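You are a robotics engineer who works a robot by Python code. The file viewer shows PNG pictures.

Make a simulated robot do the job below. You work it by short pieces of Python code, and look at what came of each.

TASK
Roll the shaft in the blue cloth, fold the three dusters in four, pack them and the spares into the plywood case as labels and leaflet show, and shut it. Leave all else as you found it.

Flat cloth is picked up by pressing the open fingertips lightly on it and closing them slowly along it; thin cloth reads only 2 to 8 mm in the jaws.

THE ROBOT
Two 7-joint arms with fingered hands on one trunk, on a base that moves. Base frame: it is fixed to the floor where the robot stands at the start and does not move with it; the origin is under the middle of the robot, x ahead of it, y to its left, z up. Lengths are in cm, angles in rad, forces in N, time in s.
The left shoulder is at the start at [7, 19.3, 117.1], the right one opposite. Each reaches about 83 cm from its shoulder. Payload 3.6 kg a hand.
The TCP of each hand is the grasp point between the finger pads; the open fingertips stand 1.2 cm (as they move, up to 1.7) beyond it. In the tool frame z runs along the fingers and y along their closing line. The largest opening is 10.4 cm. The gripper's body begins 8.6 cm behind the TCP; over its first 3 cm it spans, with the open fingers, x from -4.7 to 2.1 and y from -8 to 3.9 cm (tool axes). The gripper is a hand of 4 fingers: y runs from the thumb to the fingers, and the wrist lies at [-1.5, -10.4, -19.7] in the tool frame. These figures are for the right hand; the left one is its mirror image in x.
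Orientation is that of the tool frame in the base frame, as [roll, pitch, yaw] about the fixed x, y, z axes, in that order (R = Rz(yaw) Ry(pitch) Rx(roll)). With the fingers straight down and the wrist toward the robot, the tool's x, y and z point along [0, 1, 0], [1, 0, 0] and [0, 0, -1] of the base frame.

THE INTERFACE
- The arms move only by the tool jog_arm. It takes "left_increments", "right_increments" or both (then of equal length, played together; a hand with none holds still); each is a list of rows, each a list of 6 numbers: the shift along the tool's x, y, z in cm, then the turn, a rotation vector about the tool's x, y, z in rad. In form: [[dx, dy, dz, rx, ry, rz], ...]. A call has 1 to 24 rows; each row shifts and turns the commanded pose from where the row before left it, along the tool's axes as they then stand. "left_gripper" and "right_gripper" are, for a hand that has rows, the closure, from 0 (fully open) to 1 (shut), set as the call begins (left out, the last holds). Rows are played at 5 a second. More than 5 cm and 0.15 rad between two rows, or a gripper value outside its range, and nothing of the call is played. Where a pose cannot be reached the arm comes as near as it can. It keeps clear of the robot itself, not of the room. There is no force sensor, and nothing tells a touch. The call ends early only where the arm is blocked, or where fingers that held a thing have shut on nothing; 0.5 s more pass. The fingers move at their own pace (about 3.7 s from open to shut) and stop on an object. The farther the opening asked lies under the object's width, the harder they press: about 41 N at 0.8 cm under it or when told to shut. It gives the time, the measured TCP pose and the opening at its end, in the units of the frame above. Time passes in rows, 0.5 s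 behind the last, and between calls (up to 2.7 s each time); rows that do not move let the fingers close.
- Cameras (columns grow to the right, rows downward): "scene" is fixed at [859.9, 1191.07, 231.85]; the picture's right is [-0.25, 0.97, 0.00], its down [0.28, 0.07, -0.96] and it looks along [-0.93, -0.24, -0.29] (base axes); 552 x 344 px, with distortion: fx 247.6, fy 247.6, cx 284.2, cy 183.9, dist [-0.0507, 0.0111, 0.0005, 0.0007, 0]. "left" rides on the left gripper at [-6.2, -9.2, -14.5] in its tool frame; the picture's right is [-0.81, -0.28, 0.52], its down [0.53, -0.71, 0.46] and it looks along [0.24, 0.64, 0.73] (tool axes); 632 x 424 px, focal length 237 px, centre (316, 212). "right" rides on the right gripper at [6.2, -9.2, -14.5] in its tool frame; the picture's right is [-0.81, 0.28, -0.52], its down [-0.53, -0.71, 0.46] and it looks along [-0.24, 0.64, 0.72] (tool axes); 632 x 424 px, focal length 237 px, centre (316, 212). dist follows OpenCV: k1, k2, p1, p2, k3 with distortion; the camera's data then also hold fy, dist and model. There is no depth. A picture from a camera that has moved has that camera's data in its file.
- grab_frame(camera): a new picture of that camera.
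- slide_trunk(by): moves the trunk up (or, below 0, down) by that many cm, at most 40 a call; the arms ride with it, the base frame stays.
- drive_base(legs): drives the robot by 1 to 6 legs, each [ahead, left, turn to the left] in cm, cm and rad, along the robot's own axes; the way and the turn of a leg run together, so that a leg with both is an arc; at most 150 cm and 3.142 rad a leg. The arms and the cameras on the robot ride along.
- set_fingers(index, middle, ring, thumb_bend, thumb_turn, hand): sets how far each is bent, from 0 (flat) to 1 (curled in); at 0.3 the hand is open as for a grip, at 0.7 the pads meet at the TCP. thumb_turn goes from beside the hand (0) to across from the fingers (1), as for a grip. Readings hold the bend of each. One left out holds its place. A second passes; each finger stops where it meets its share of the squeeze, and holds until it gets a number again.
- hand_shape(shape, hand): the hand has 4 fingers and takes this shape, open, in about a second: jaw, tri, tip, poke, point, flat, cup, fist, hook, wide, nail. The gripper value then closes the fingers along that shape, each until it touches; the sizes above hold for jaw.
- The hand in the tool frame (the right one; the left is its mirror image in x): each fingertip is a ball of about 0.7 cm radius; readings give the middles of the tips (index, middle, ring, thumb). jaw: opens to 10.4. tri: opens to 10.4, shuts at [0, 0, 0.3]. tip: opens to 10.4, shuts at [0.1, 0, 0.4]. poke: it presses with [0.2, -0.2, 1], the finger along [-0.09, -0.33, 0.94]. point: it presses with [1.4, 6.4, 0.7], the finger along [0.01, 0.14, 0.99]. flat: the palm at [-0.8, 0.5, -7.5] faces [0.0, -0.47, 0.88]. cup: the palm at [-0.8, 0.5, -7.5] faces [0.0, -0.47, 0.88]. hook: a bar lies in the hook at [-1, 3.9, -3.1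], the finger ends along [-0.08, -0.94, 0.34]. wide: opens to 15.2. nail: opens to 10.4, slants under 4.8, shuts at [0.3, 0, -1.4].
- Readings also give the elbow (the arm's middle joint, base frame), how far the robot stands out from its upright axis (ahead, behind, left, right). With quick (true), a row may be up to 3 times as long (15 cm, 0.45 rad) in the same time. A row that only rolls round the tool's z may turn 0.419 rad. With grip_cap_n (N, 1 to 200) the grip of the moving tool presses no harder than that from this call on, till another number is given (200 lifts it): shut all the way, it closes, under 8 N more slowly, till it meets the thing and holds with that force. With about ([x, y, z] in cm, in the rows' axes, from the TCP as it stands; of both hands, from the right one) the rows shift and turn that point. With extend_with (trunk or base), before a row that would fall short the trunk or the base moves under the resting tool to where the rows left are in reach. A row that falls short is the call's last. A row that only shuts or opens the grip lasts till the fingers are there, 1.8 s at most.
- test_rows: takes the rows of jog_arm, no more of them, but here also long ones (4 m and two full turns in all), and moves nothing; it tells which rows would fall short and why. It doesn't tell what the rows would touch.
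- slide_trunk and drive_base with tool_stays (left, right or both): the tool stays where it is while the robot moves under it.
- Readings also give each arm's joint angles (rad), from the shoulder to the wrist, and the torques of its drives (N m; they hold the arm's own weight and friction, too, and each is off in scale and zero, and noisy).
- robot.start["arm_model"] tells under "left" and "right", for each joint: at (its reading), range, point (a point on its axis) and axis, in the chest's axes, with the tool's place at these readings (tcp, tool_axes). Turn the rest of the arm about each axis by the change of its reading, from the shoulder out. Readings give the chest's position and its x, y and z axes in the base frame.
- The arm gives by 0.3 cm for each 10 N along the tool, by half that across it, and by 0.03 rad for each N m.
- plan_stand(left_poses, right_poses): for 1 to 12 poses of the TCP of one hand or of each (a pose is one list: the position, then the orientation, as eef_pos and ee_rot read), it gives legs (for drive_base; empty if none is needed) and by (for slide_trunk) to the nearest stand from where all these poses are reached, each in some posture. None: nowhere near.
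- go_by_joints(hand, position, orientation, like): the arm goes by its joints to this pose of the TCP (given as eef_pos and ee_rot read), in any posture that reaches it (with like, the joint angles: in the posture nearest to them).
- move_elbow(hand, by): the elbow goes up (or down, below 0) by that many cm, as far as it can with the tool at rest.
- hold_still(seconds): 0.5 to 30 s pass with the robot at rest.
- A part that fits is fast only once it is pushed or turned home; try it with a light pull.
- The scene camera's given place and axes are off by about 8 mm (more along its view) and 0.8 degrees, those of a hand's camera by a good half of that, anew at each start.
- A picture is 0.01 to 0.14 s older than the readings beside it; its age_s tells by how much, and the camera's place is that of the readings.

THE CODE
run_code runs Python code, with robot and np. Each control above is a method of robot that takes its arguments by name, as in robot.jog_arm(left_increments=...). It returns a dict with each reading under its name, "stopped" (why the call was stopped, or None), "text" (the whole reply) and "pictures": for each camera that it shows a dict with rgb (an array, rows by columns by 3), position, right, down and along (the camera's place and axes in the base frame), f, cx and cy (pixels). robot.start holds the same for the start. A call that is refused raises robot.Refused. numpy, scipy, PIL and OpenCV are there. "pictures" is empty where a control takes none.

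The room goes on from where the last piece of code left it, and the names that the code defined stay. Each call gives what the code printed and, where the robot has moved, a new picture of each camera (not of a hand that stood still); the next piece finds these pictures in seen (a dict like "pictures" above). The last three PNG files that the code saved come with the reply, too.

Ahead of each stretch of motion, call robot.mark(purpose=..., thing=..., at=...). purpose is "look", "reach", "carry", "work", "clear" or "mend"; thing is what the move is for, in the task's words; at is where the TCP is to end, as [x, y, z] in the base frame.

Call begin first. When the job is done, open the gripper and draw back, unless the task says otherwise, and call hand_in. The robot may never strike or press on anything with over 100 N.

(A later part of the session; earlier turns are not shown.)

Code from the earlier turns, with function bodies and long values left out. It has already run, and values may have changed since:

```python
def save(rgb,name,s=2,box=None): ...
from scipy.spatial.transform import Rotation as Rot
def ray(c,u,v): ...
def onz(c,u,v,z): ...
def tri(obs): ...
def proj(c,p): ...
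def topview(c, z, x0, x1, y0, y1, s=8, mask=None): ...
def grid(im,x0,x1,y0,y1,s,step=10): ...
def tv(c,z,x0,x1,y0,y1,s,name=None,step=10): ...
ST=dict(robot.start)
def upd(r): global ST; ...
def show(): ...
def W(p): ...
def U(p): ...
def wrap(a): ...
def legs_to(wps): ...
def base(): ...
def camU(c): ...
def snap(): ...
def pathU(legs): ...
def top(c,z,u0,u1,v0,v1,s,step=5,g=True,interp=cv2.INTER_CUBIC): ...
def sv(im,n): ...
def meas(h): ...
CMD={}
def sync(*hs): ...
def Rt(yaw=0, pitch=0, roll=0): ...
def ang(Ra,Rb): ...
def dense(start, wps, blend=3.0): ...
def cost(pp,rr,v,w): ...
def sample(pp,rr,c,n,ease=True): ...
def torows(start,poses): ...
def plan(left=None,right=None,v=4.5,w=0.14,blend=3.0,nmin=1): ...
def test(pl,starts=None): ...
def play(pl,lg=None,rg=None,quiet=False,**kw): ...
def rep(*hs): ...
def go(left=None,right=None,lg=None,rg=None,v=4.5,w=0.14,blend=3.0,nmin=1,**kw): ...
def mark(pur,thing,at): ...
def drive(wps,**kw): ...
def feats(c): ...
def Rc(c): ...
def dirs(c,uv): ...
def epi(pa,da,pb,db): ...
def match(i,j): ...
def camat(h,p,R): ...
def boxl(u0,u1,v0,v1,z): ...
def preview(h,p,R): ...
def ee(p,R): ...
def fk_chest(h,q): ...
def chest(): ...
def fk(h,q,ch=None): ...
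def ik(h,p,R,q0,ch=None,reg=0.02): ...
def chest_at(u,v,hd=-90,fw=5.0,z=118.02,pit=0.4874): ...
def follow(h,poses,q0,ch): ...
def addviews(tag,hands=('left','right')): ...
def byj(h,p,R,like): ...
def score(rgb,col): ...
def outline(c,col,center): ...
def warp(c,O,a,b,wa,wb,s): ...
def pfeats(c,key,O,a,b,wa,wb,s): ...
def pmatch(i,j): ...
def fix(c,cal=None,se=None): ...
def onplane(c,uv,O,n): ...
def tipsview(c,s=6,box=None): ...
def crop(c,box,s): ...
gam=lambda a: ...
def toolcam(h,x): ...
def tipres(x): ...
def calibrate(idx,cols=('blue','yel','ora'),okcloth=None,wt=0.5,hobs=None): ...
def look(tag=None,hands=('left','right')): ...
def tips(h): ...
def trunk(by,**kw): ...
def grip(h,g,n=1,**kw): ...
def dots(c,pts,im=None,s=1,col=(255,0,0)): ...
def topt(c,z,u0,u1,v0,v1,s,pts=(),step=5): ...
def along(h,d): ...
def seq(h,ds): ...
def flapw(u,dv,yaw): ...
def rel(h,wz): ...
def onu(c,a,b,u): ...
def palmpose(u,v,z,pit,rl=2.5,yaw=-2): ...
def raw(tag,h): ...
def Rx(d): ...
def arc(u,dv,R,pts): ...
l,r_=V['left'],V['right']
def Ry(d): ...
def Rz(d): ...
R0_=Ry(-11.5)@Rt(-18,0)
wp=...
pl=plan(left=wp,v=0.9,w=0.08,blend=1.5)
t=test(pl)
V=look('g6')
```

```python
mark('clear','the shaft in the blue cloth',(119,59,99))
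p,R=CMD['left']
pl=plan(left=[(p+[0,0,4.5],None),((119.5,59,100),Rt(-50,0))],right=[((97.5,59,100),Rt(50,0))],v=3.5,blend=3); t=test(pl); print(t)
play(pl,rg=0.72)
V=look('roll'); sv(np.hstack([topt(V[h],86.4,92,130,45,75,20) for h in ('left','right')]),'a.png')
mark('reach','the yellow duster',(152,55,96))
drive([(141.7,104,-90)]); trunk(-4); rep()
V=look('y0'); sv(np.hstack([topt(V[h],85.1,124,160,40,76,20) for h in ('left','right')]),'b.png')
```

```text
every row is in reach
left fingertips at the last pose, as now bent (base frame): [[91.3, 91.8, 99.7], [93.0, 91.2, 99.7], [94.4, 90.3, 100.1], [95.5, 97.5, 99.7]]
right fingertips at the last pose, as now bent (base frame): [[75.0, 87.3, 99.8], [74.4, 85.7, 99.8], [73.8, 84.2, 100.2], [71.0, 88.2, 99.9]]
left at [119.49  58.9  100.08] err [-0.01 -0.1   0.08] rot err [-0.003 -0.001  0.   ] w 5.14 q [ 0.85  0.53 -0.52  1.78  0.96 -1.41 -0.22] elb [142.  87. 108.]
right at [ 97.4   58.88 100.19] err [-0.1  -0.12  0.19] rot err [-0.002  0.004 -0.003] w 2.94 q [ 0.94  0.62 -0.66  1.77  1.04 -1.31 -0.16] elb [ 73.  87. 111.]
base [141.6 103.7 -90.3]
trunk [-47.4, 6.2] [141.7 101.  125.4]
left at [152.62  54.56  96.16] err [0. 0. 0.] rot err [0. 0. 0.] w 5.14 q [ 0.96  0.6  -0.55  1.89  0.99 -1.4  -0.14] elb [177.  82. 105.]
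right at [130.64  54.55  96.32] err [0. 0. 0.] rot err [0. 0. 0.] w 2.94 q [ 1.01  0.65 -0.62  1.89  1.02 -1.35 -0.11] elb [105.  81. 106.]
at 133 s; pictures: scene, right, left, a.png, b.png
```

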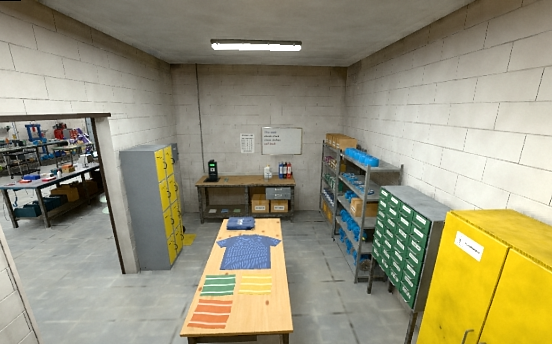

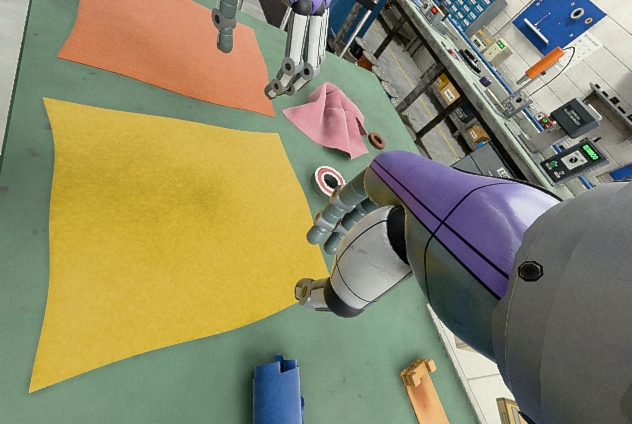

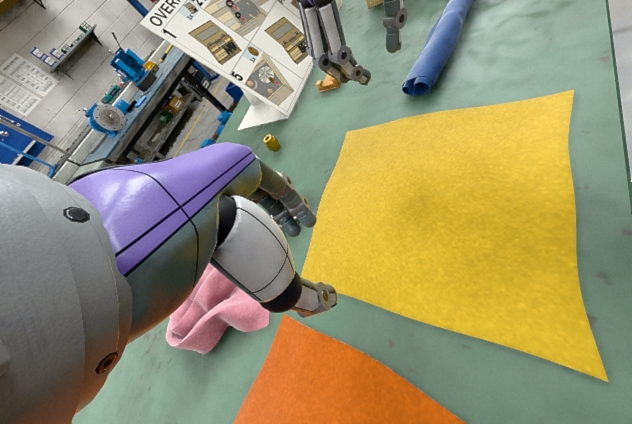

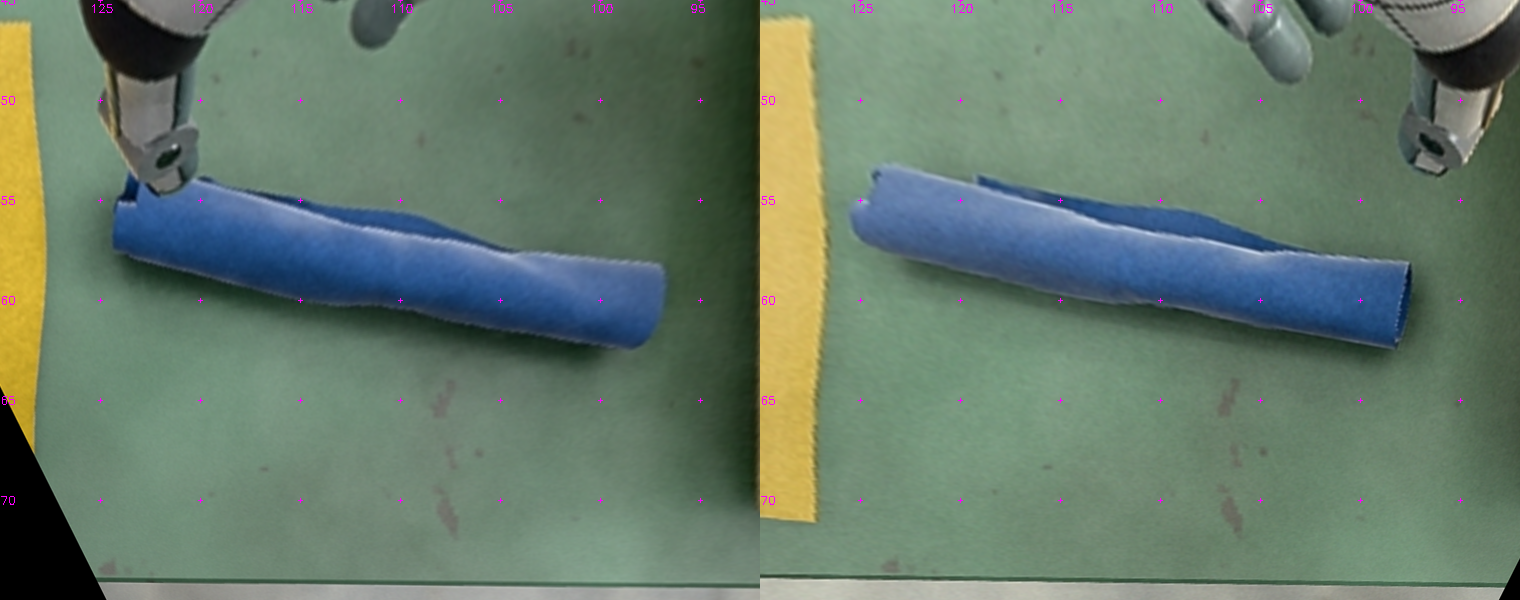

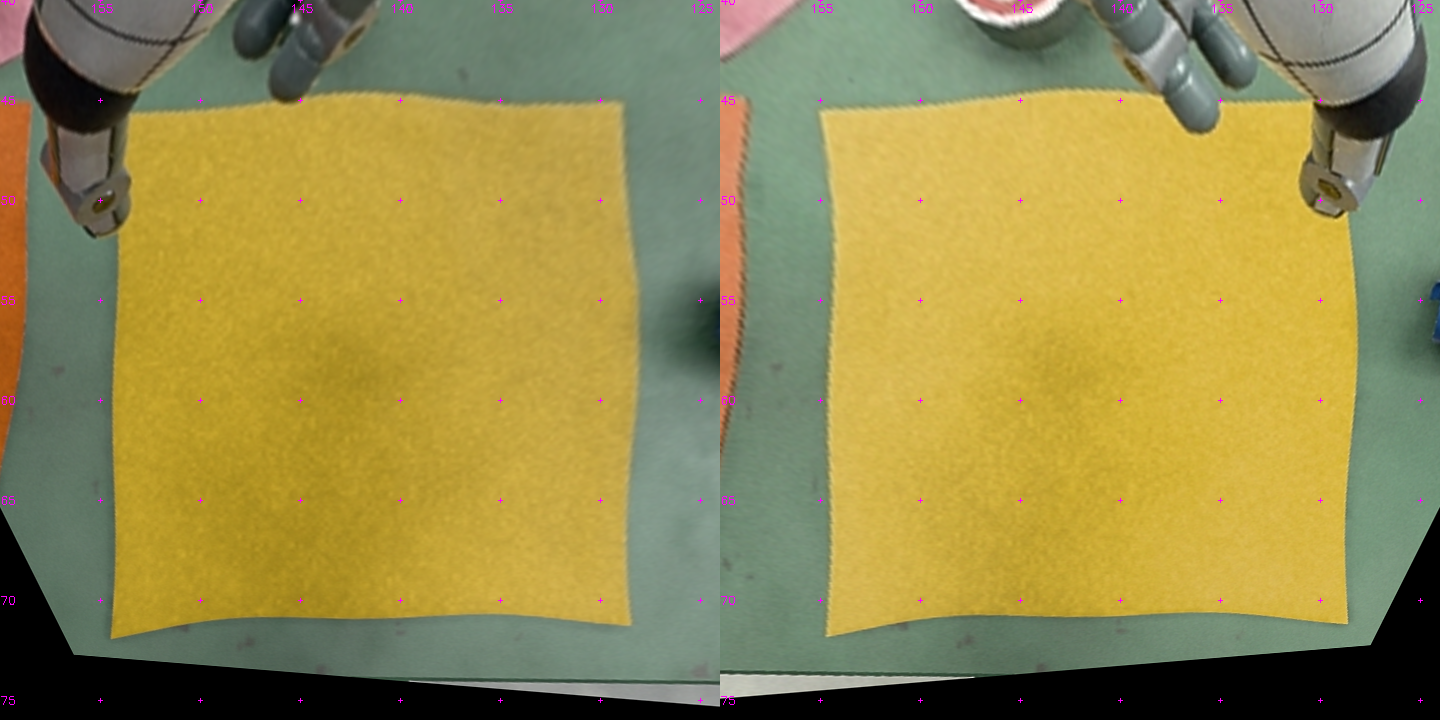

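```python
def corner_poses(FL,FR,yaw=82,ins=3.4,inh=1.35):
    FL,FR=np.array(FL,float),np.array(FR,float); e=(FL-FR)/np.linalg.norm(FL-FR); n=np.array([-e[1],e[0]]); a=np.degrees(np.arctan2(e[1],e[0]))
    return FL-ins*e+inh*n, FR+ins*e+inh*n, Rt(a-yaw,0), Rt(a+yaw,0)
def press_corners(FL,FR,thing,z=85.85,g=0.72,**kw):
    pL,pR,RL,RR=corner_poses(FL,FR,**kw)
    mark('reach',thing,(*pL,z))
    pl=plan(left=[((*pL,z+3.2),RL),((*pL,z),RL)],right=[((*pR,z+3.2),RR),((*pR,z),RR)],v=2.0,blend=1.5); t=test(pl)
    if not t.startswith('every'): print(t); return False
    play(pl,lg=g,rg=g); print(np.vstack([tips('left'),tips('right')]).round(2).tolist()); return True
def pinch(hs,shift=1.3,dz=0.05,n=8):
    ds=[(0,shift*min(1,k/6.5),dz) for k in (0.5,1.5,2.7,3.9,5.1,6.3,6.5,6.5,6.5,6.5)[:n]]
    return play({h:seq(h,ds) for h in hs},lg=1 if 'left' in hs else None,rg=1 if 'right' in hs else None,grip_cap_n=25)
if press_corners((154.9,45.55),(128.8,45.1),'the yellow duster'):
    V=look('y1'); T=np.vstack([tips('left'),tips('right')]); sv(np.hstack([topt(V[h],85.1,124,160,38,76,20,T) for h in ('left','right')]),'b.png')
```

```text
left at [151.42  46.85  86.21] err [-0.05  0.01  0.36] rot err [-0.003  0.006 -0.005] w 2.98 q [ 1.2   0.33 -0.67  0.99  1.28 -1.33 -1.16] elb [169.  75. 107.]
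right at [132.27  46.55  86.23] err [0.1  0.04 0.38] rot err [-0.001 -0.006  0.006] w 3.01 q [ 1.25  0.32 -0.73  0.92  1.34 -1.32 -1.21] elb [114.  74. 108.]
[[149.23, 47.17, 85.81], [149.47, 45.43, 85.89], [149.65, 43.67, 86.22], [153.58, 47.2, 85.82], [134.47, 46.91, 85.85], [134.18, 45.23, 85.83], [134.15, 43.6, 86.2], [129.99, 46.81, 85.94]]
at 135 s; pictures: scene, right, left, b.png
```

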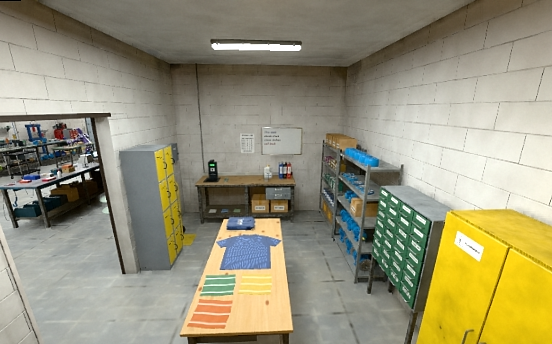

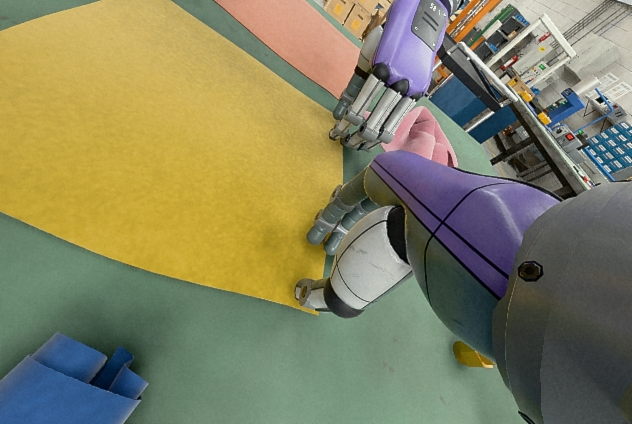

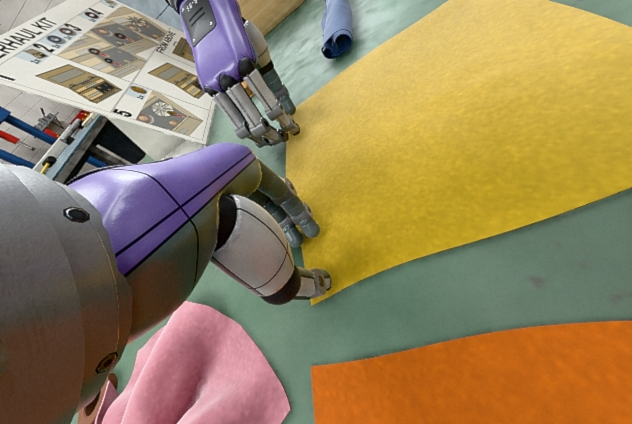

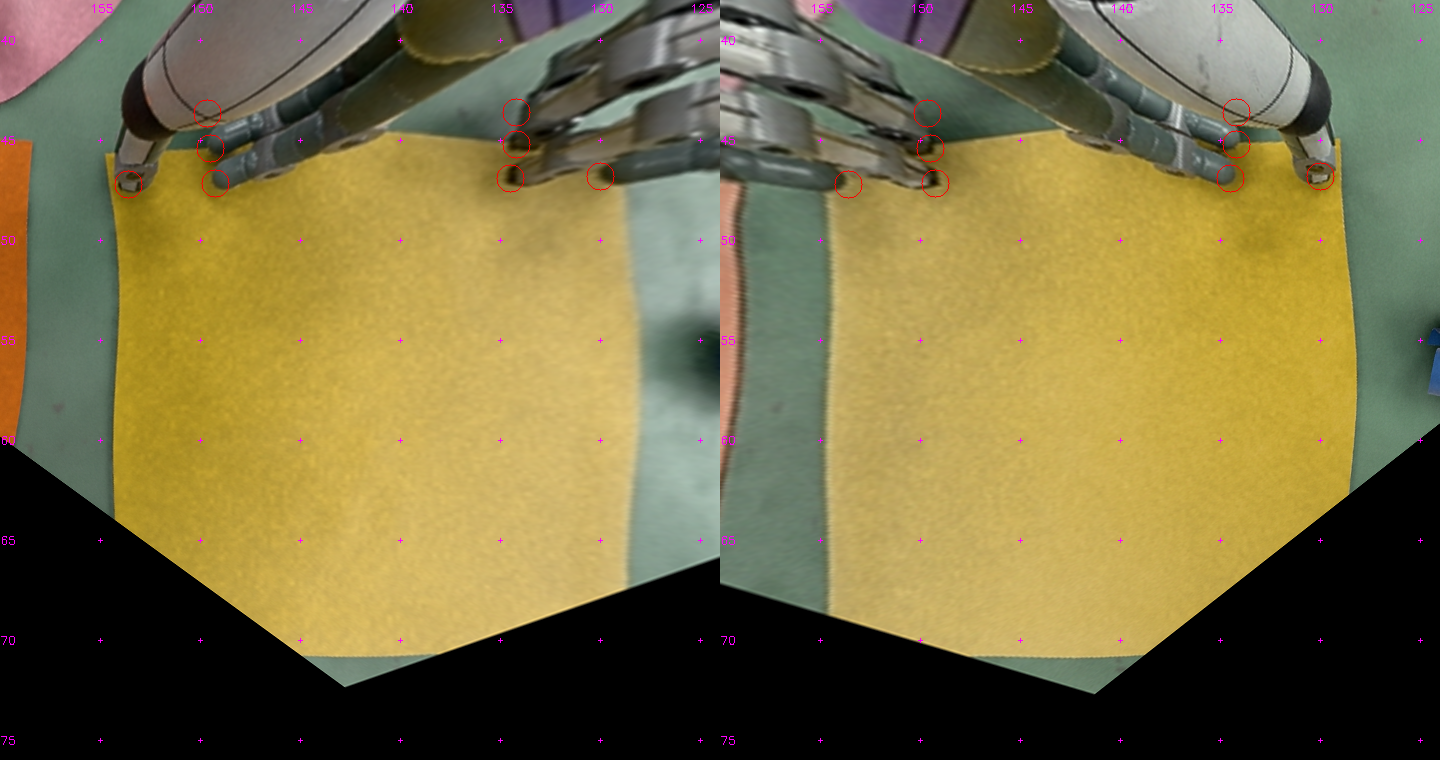

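```python
class Flip:
    def __init__(s,eL,eR,sep):
        s.a={h:CMD[h] for h in ('left','right')}
        pl_,pr_=s.a['left'][0][:2],s.a['right'][0][:2]; m=(pl_+pr_)/2; e=(pl_-pr_)/np.linalg.norm(pl_-pr_)
        s.p0={'left':m+e*sep/2,'right':m-e*sep/2}; s.sep=sep; s.a0=np.arctan2(e[1],e[0]); s.setend(eL,eR)
    def setend(s,NL,NR,inh=1.8):
        NL,NR=np.array(NL,float),np.array(NR,float); m=(NL+NR)/2; e=(NL-NR)/np.linalg.norm(NL-NR); n=np.array([-e[1],e[0]])
        s.p1={'left':m+e*s.sep/2-inh*n,'right':m-e*s.sep/2-inh*n}; s.a1=np.arctan2(e[1],e[0])
    def wps(s,h,pts):
        out=[]
        for f,z,t in pts:
            a=s.a0+f*(s.a1-s.a0); R=Rz(np.degrees(a))@Rx(-t)@Rz(-np.degrees(s.a0))@s.a[h][1]
            out.append(((*(s.p0[h]+f*(s.p1[h]-s.p0[h])),z),R))
        return out
    def run(s,pts,v=1.8):
        pl=plan(left=s.wps('left',pts),right=s.wps('right',pts),v=v,blend=2); t=test(pl)
        if not t.startswith('every'): print(t); return False
        play(pl); return True
UP=[(0.04,88.3,0),(0.2,92,8),(0.42,96,20),(0.55,96.6,28),(0.72,93.4,38)]
DOWN=[(0.9,89.4,50),(1.0,87.0,55)]
mark('work','the yellow duster',(150.3,69.7,87))
pinch(('left','right'))
F=Flip((154.6,71.55),(128.6,71.0),17.2)
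if F.run(UP):
    V=look('y2'); sv(np.hstack([topt(V[h],85.1,124,160,40,76,20) for h in ('left','right')]),'b.png')
```

```text
left at [150.07  46.66  86.26] err [-0.13  0.02  0.46] rot err [-0.006  0.006 -0.005] w 0.0 q [ 1.21  0.31 -0.68  0.98  1.27 -1.32 -1.15] elb [169.  75. 107.]
right at [133.59  46.3   86.28] err [ 0.13 -0.05  0.48] rot err [-0.002 -0.003  0.004] w 0.0 q [ 1.26  0.29 -0.74  0.91  1.32 -1.31 -1.19] elb [115.  74. 108.]
left at [150.33  63.23  93.31] err [ 0.04  0.02 -0.09] rot err [-0.002  0.002 -0.003] w 0.0 q [ 0.47  0.8  -0.56  2.36  0.63 -0.92 -0.68] elb [182.  94. 102.]
right at [133.15  62.87  93.35] err [ 0.06  0.01 -0.05] rot err [ 0.003  0.    -0.   ] w 0.0 q [ 0.54  0.85 -0.63  2.33  0.68 -0.88 -0.68] elb [100.  93. 104.]
at 142 s; pictures: scene, right, left, b.png
```

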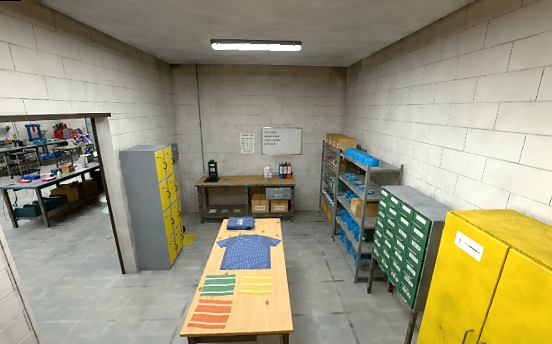

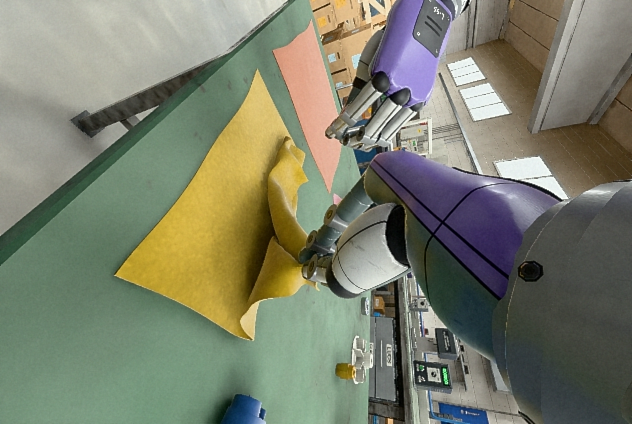

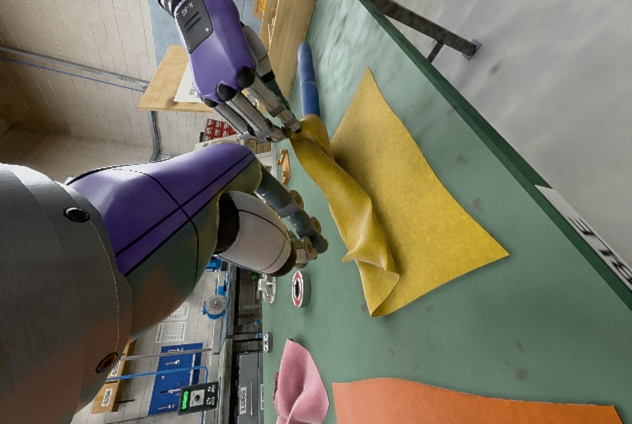

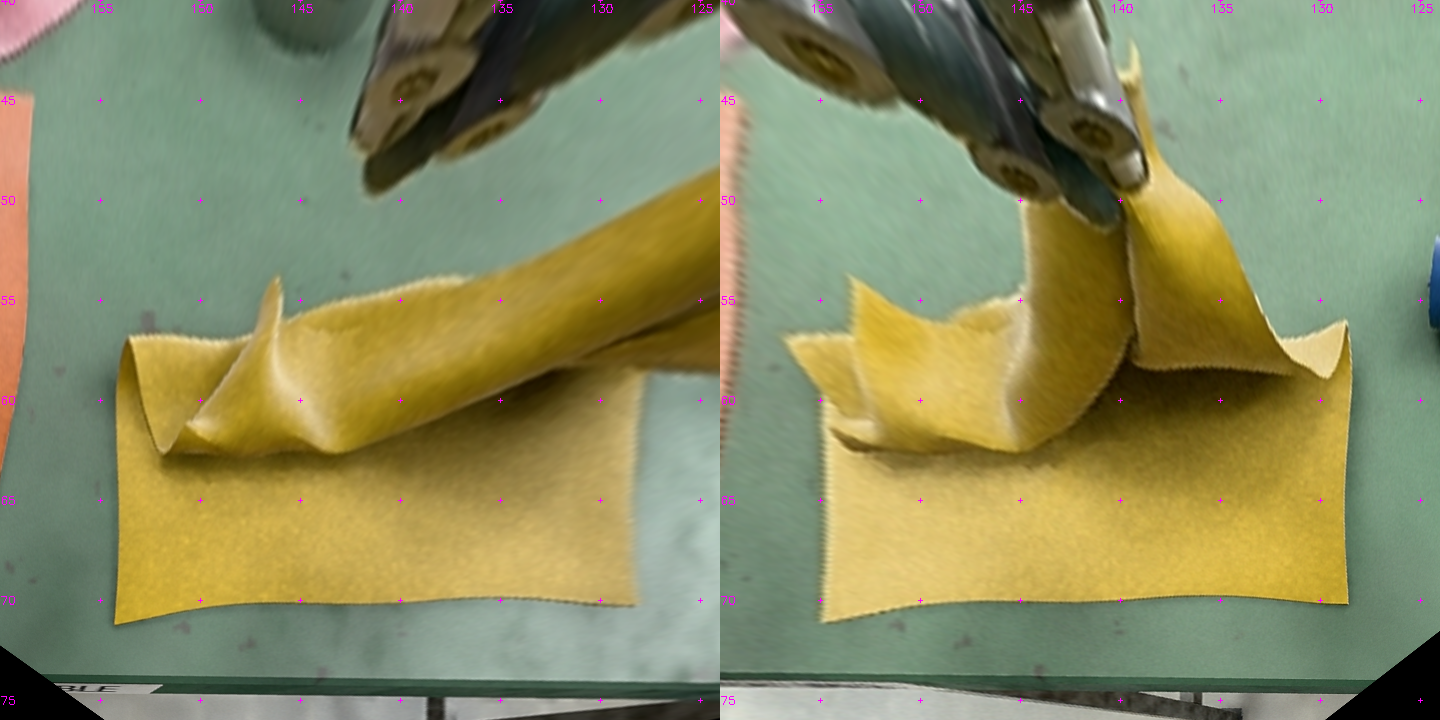

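```python
print(ST['left_fingertips'],ST['right_fingertips'])
sv(np.hstack([crop(V['left'],(280,100,430,330),5),crop(V['right'],(220,120,370,350),5)]),'a.png')
print(tri([(V['left'],342,261),(V['right'],307.5,179.5)]))
```

```text
[[-0.67, 0.43, 0.43], [1.06, 0.11, 0.35], [2.77, 0.0, 0.03], [0.15, 0.23, 0.09]] [[0.68, 0.04, 0.46], [-0.93, -0.07, 0.36], [-2.8, -0.11, 0.14], [0.02, -0.72, 0.24]]
(array([148.39,  58.18,  87.74]), [0.05, 0.05])
at 142 s; pictures: a.png
```

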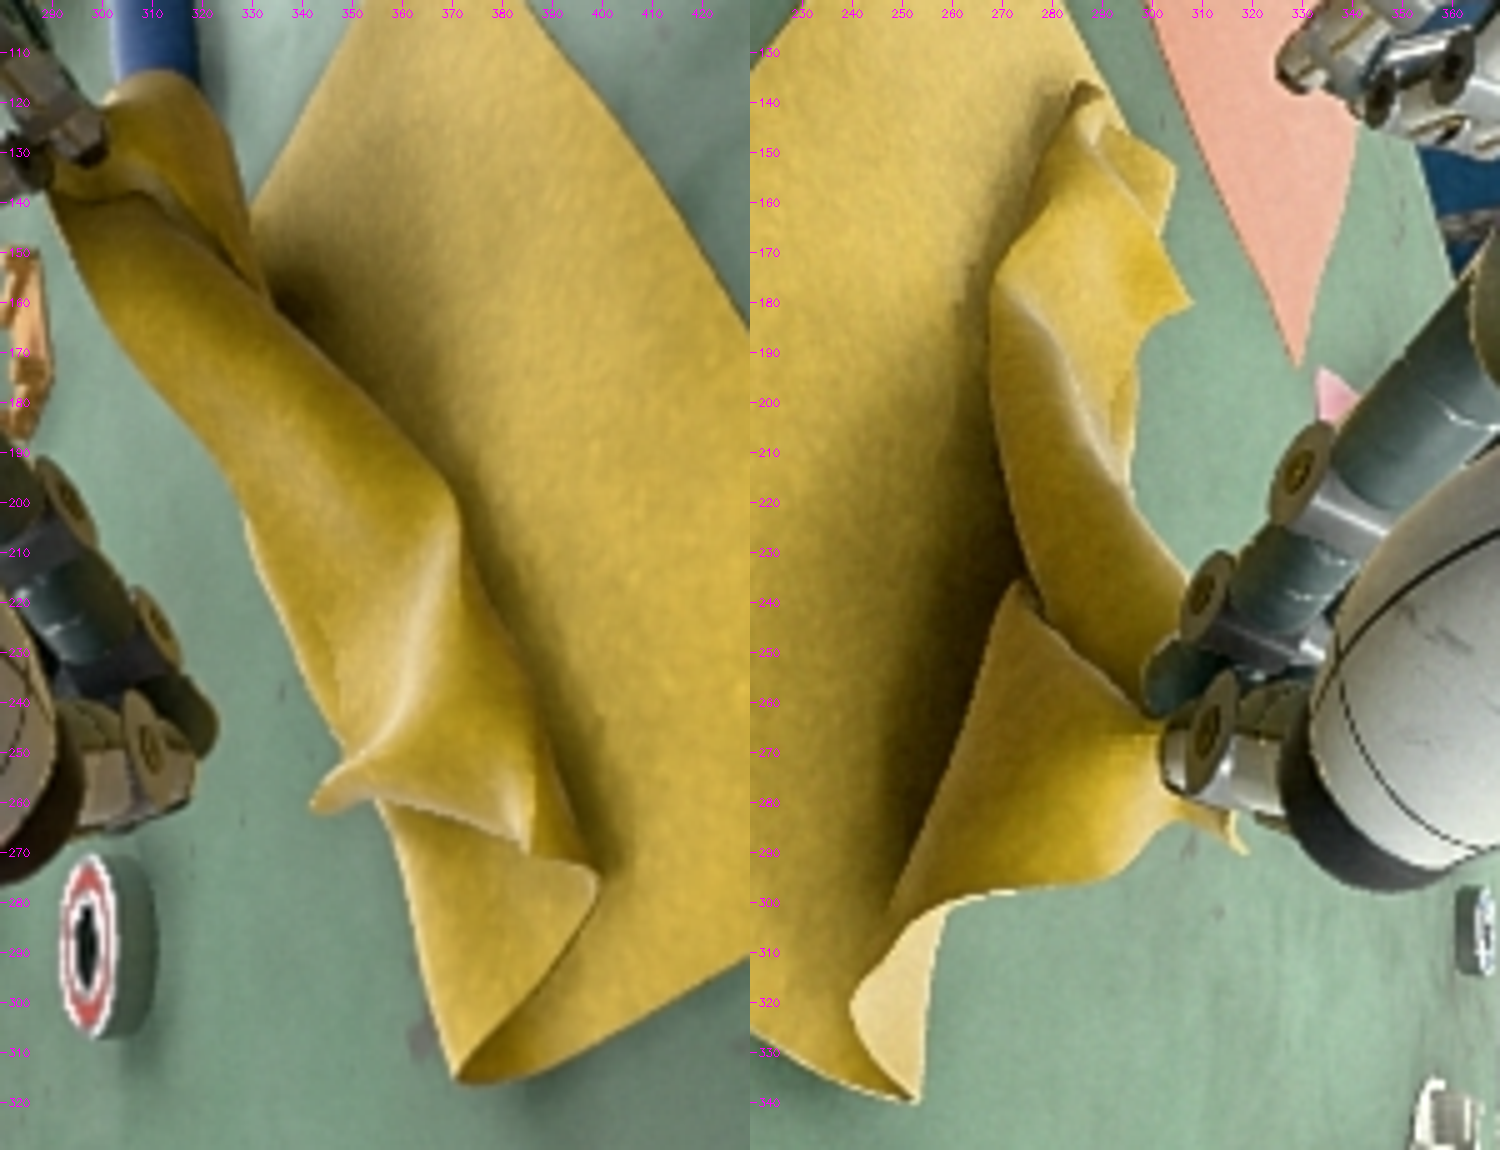

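```python
l,r_=V['left'],V['right']
for n,a,b in [('B',(385,270),(290,146)),('C',(399,275),(285,136)),('D',(371,201),(268,177)),('E',(349,246),(297,189)),('F',(371,316),(304,153))]: print(n,tri([(l,*a),(r_,*b)]))
```

```text
B (array([151.21,  62.18,  86.14]), [0.12, 0.12])
C (array([152.11,  63.25,  85.73]), [0.05, 0.05])
D (array([144.01,  63.16,  85.69]), [0.06, 0.06])
E (array([146.65,  58.34,  86.56]), [0.09, 0.09])
F (array([154.09,  58.7 ,  86.3 ]), [0.02, 0.02])
at 142 s; pictures: none, as the robot has not moved
```

```python
mark('mend','the yellow duster',(148.4,59.4,87.15))
R=Rt(-82,0)
pl=plan(left=[((149.5,60.5,92),Rx(-8)@R),((148.4,59.5,89.5),R),((148.4,59.5,87.1),R)],v=2,blend=1.5); t=test(pl); print(t)
if t.startswith('every'):
    play(pl,lg=0.72)
    V=look('y3'); sv(np.hstack([crop(V['left'],(260,170,410,340),5),crop(V['right'],(220,100,370,270),5)]),'a.png'); print(tips('left').round(2))
```

```text
every row is in reach
left fingertips at the last pose, as now bent (base frame): [[120.2, 105.0, 86.6], [121.4, 103.4, 86.7], [121.9, 101.9, 87.0], [120.8, 104.4, 87.0]]
left at [148.4   59.52  86.96] err [ 0.    0.02 -0.14] rot err [-0.005  0.001 -0.005] w 3.12 q [ 0.9   0.55 -0.7   1.72  1.2  -1.31 -0.76] elb [176.  83. 102.]
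[[146.15  59.81  86.59]
 [146.35  58.05  86.64]
 [146.6   56.42  86.98]
 [150.66  59.82  86.61]]
at 144 s; pictures: scene, left, a.png
```

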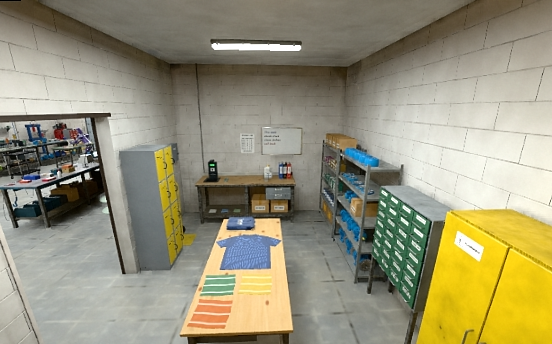

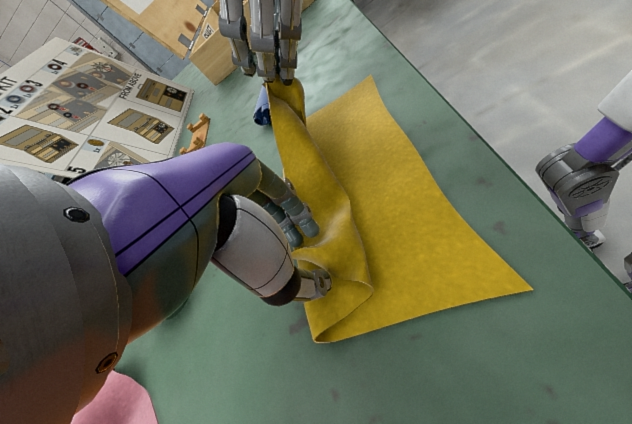

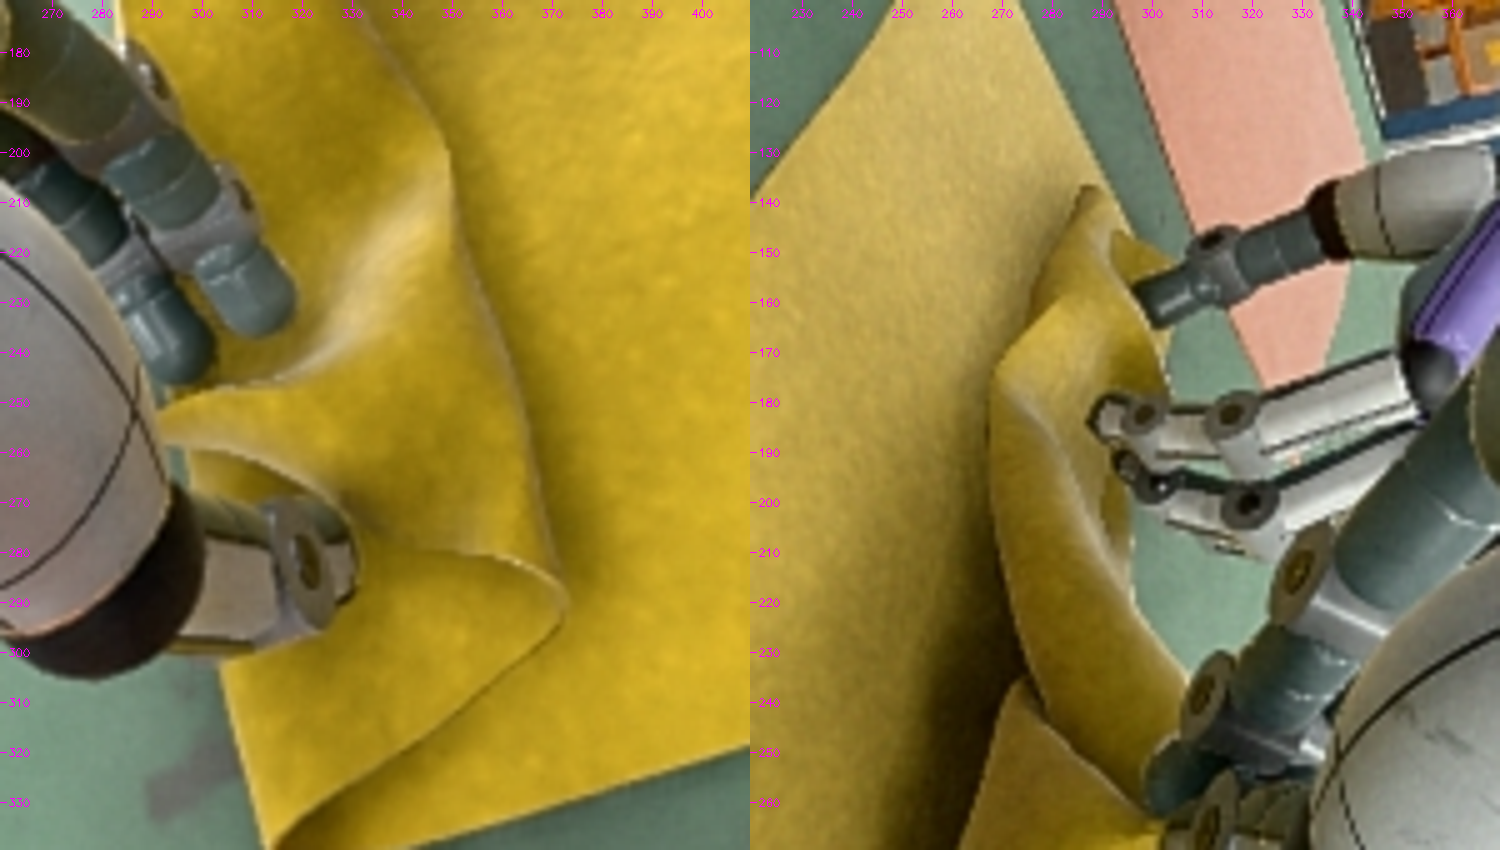

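```python
play({'left':seq('left',[(0,0,-0.15),(0,0,-0.3)]+[(0,0,-0.3)]*5)},lg=1,grip_cap_n=15); print(ST['left_fingertips'])
RLf=CMD['left'][1]; RRf=F.a['right'][1]
pl=plan(left=[((149.5,59.3,91),Rx(-10)@RLf),((151.5,59.5,96.2),Rx(-28)@RLf)],right=[((133.8,59.5,96.2),Rx(-30)@RRf)],v=1.4); t=test(pl); print(t)
if t.startswith('every'):
    play(pl); print(ST['left_fingertips'],ST['right_fingertips'])
    V=look('y4'); sv(np.hstack([crop(V['left'],(260,70,520,370),3),crop(V['right'],(120,70,380,370),3)]),'a.png')
```

```text
left at [148.45  59.52  87.33] err [ 0.05  0.02 -0.07] rot err [-0.005  0.001 -0.005] w 0.0 q [ 0.9   0.56 -0.7   1.73  1.2  -1.31 -0.75] elb [176.  83. 102.]
[[-0.63, 0.3, 0.42], [1.08, 0.08, 0.54], [2.83, -0.01, 0.1], [-0.03, -1.03, 0.52]]
every row is in reach
left fingertips at the last pose, as now bent (base frame): [[123.5, 105.8, 95.5], [124.3, 104.5, 96.2], [125.1, 103.4, 97.3], [124.9, 105.8, 95.7]]
right fingertips at the last pose, as now bent (base frame): [[107.2, 100.2, 95.4], [107.4, 98.8, 96.2], [107.6, 97.4, 97.4], [106.5, 99.6, 95.9]]
left at [151.48  59.59  96.13] err [-0.02  0.09 -0.07] rot err [ 0.003  0.003 -0.002] w 0.0 q [ 0.74  0.78 -0.56  2.2   0.99 -1.11 -0.71] elb [182.  88. 104.]
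right at [133.95  59.49  96.11] err [ 0.15 -0.01 -0.09] rot err [ 0.    -0.002  0.005] w 0.0 q [ 0.8   0.76 -0.65  2.21  0.91 -1.09 -0.66] elb [102.  87. 104.]
[[-0.95, 0.0, 0.3], [1.08, 0.08, 0.54], [2.83, -0.01, 0.1], [0.13, -0.82, 0.36]] [[0.68, 0.04, 0.46], [-0.93, -0.07, 0.36], [-2.8, -0.11, 0.14], [0.02, -0.72, 0.24]]
at 148 s; pictures: scene, right, left, a.png
```

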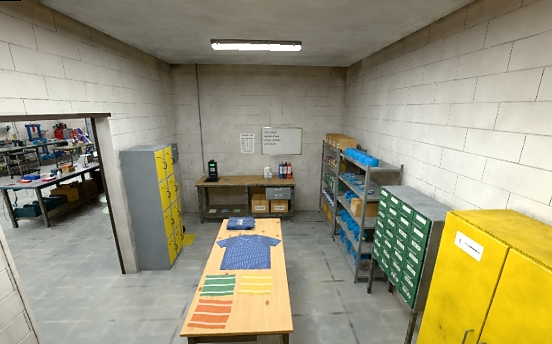

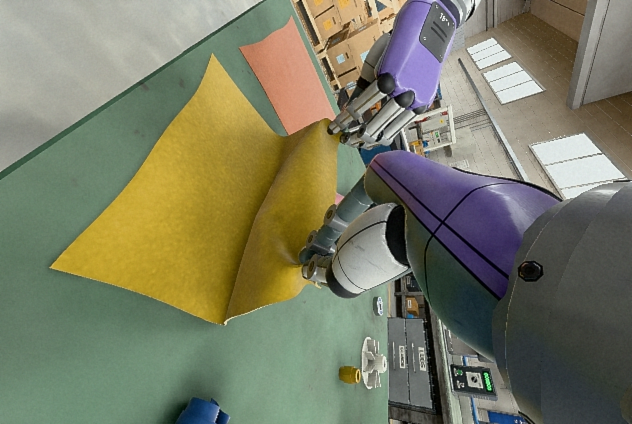

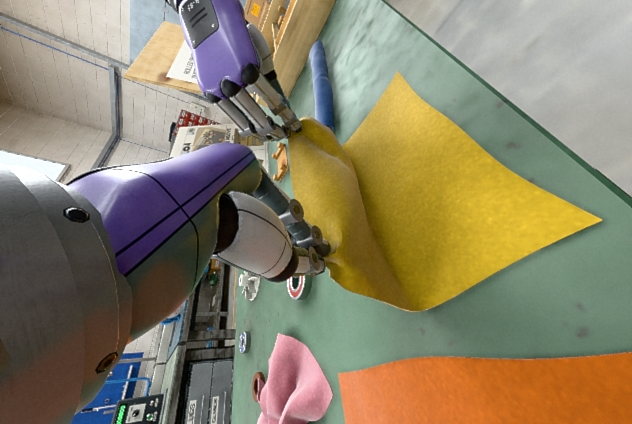

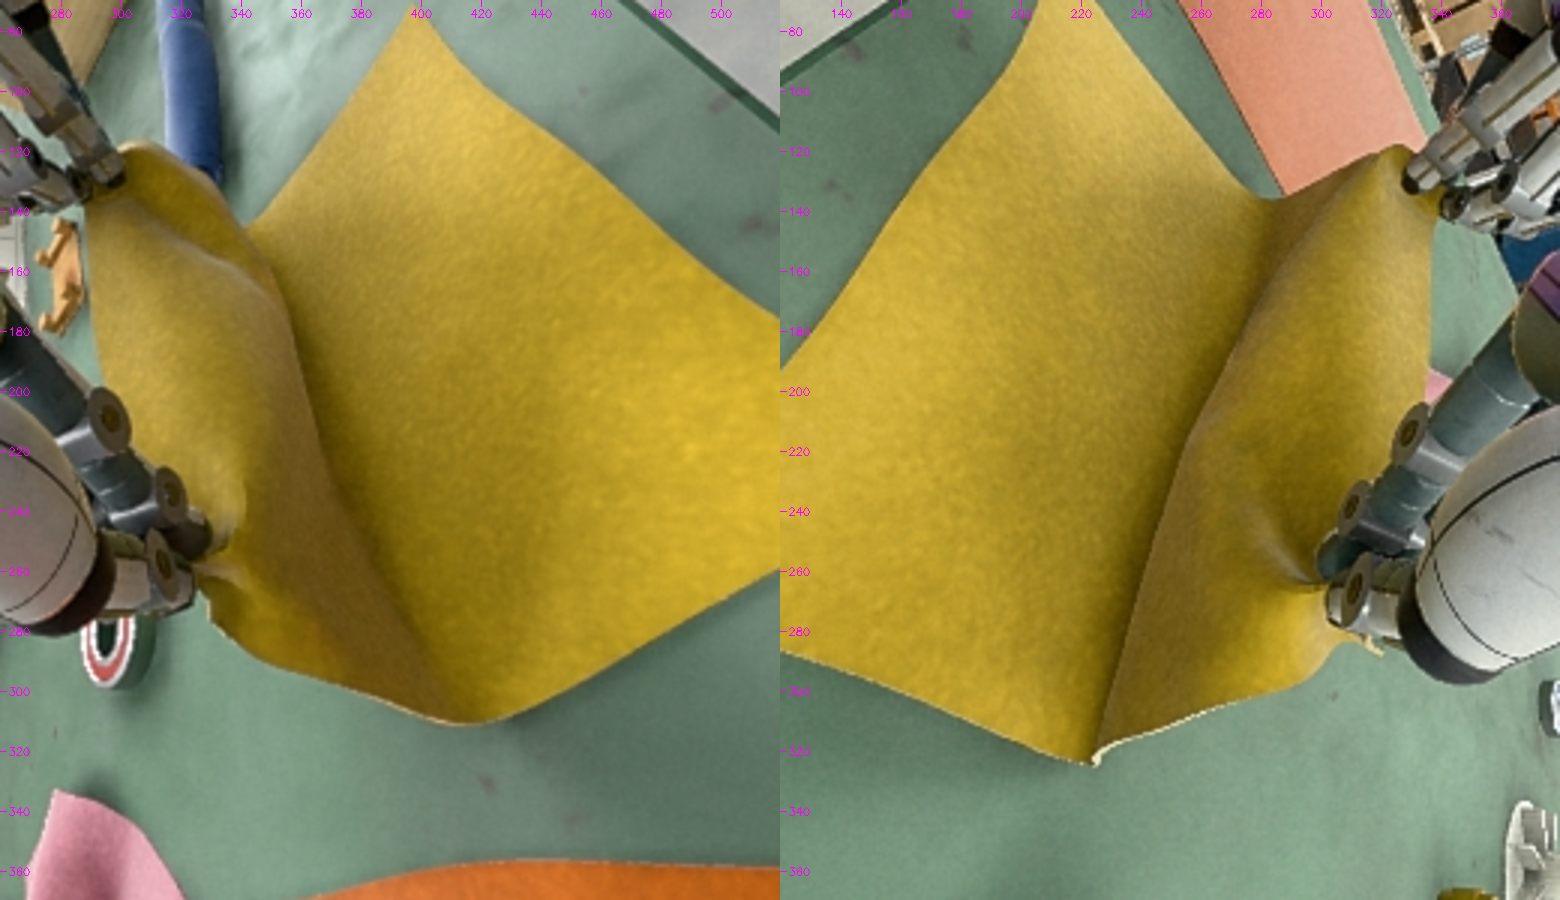

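```python
NL=tri([(V['left'],603,220),(V['right'],213,54)])[0]; NR=tri([(V['left'],398,72),(V['right'],50,267)])[0]; print(NL,NR)
eL=NL[1]-0.3-1.8; eR=NR[1]-0.2-1.8
def dn(u,e,R): return [((u,e-5.2,94.4),Rx(-40)@R),((u,e-1.8,91.0),Rx(-50)@R),((u,e-0.2,88.2),Rx(-56)@R),((u,e,87.0),Rx(-58)@R)]
mark('work','the yellow duster',(151.5,eL,87))
pl=plan(left=dn(151.5,eL,RLf),right=dn(133.6,eR,RRf),v=1.5,blend=2); t=test(pl); print(t)
if t.startswith('every'):
    play(pl); print(ST['left_fingertips'],ST['right_fingertips'])
    V=look('y5'); sv(np.hstack([crop(V['left'],(260,70,460,370),4),crop(V['right'],(180,70,380,370),4)]),'a.png')
```

```text
[154.91  72.4   85.41] [129.25  69.63  85.17]
every row is in reach
left fingertips at the last pose, as now bent (base frame): [[120.2, 116.0, 86.0], [120.8, 114.9, 87.6], [121.3, 114.5, 89.2], [121.3, 115.8, 86.7]]
right fingertips at the last pose, as now bent (base frame): [[104.5, 107.5, 86.1], [104.5, 106.6, 87.5], [104.4, 105.8, 89.2], [103.7, 107.1, 86.7]]
left at [151.48  70.29  87.06] err [-0.02 -0.01  0.06] rot err [-0.004  0.    -0.002] w 0.0 q [-0.15  0.75 -0.46  2.3   0.04 -0.28 -0.81] elb [181. 108. 103.]
right at [133.81  67.64  86.92] err [ 0.21  0.01 -0.08] rot err [0.001 0.001 0.005] w 0.0 q [ 0.04  0.74 -0.59  2.26  0.   -0.37 -0.73] elb [103. 104. 101.]
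[[-0.95, 0.0, 0.3], [1.08, 0.08, 0.54], [2.83, -0.01, 0.1], [0.08, -0.65, 0.47]] [[0.75, 0.2, 0.39], [-1.01, 0.13, 0.51], [-2.8, -0.11, 0.14], [0.02, -0.67, 0.17]]
at 151 s; pictures: scene, right, left, a.png
```

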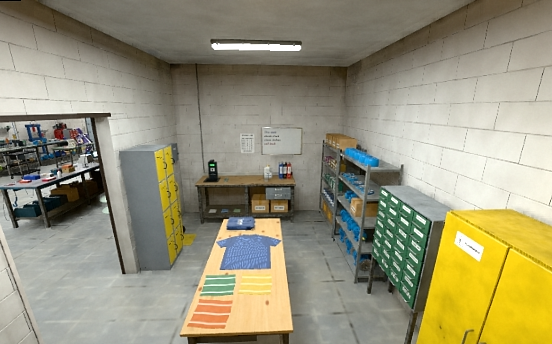

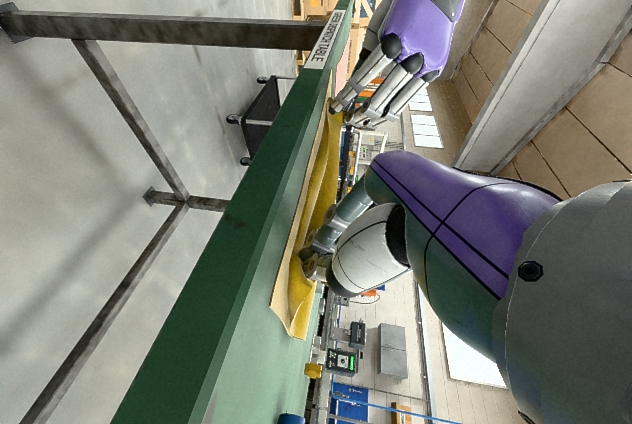

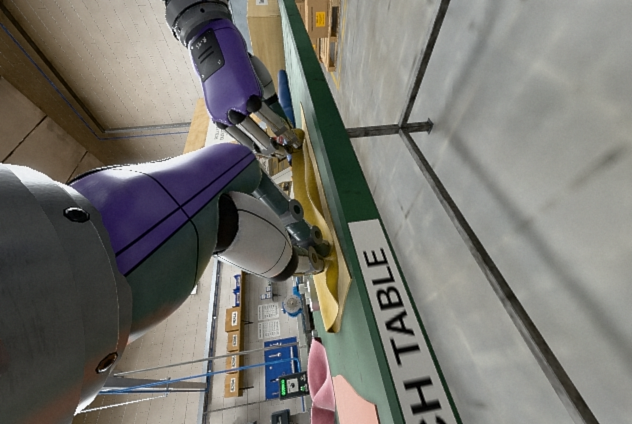

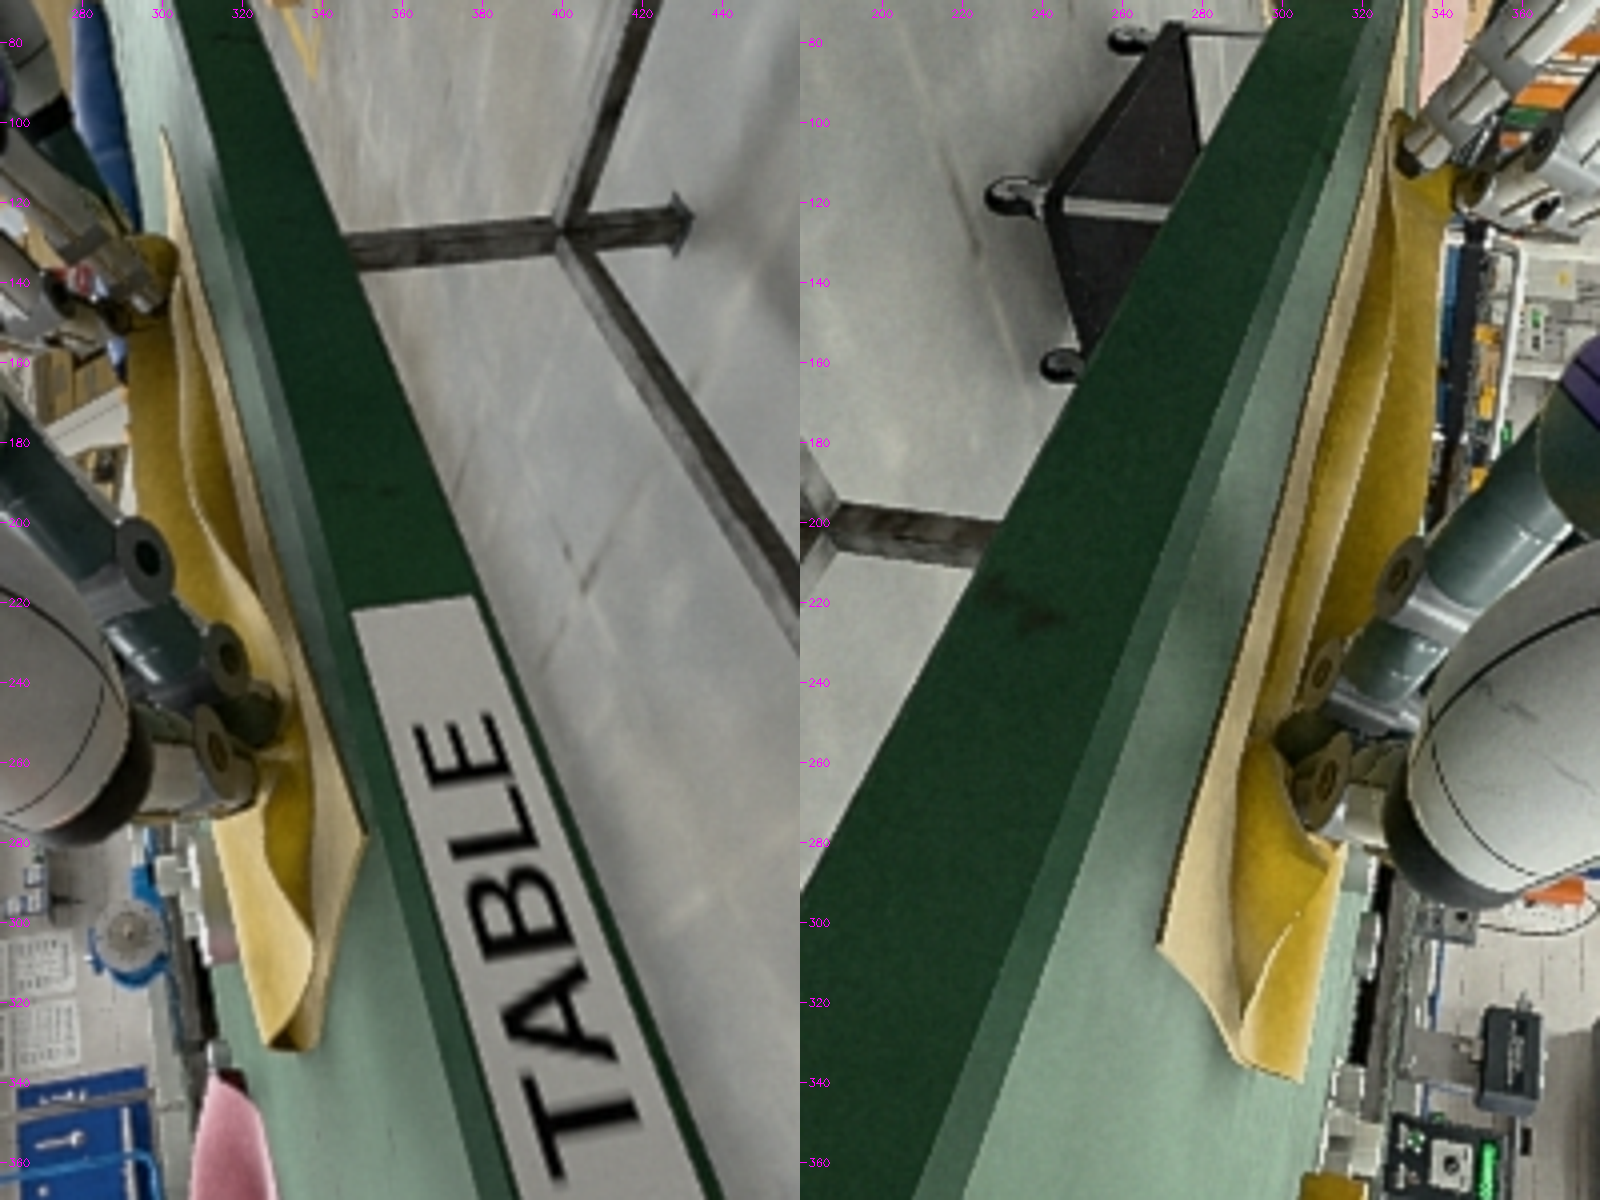

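```python
def tip_release(extra=16,dv=0.3):
    pl=plan(**{h:[(CMD[h][0]+[0,dv,-0.1],Rx(-extra)@CMD[h][1])] for h in ('left','right')},w=0.1); t=test(pl)
    if t.startswith('every'): play(pl,quiet=True)
    else: print(t)
    play({h:seq(h,[(0,0,0),(0,0,-0.1),(0,0,-0.3),(0,0,-0.7)]) for h in ('left','right')},lg=0.72,rg=0.72,quiet=True)
tip_release()
mark('clear','the yellow duster',(153,64,98))
pl=plan(left=[(along('left',(0,0,-2.5))+[0,0,1],None),((152,69,95),Rx(-25)@Rt(-65,0)),((153,63,98),Rt(-55,0))],right=[(along('right',(0,0,-2.5))+[0,0,1],None),((132,68,95),Rx(-25)@Rt(65,0)),((130,63,98),Rt(55,0))],v=3.5,blend=3); t=test(pl); print(t)
if t.startswith('every'): 
    play(pl)
    V=look('y6'); sv(np.hstack([topt(V[h],85.4,124,160,50,78,20) for h in ('left','right')]),'a.png')
```

```text
left hand would fall short: row 5, 6, 7, 8, 9, 10, 11, 12 (row 5: joint 4 at its end (1 is at the shoulder); short by 0.4 cm and 0.035 rad; another posture of the arm reaches the last pose; with extend_with the robot looks for a place from which the rows are in reach)
right hand would fall short: row 6, 7, 8, 9 (row 6: joint 4 at its end (1 is at the shoulder); short by 0.5 cm and 0.052 rad; another posture of the arm reaches the last pose; with extend_with the robot looks for a place from which the rows are in reach)
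left fingertips at the last pose, as now bent (base frame): [[122.4, 108.0, 97.5], [123.8, 107.0, 97.5], [125.1, 106.1, 97.9], [125.6, 111.3, 97.6]]
right fingertips at the last pose, as now bent (base frame): [[104.7, 101.9, 97.5], [104.3, 100.2, 97.5], [103.8, 98.7, 97.8], [100.3, 102.5, 97.6]]
at 154 s; pictures: scene, right, left
```

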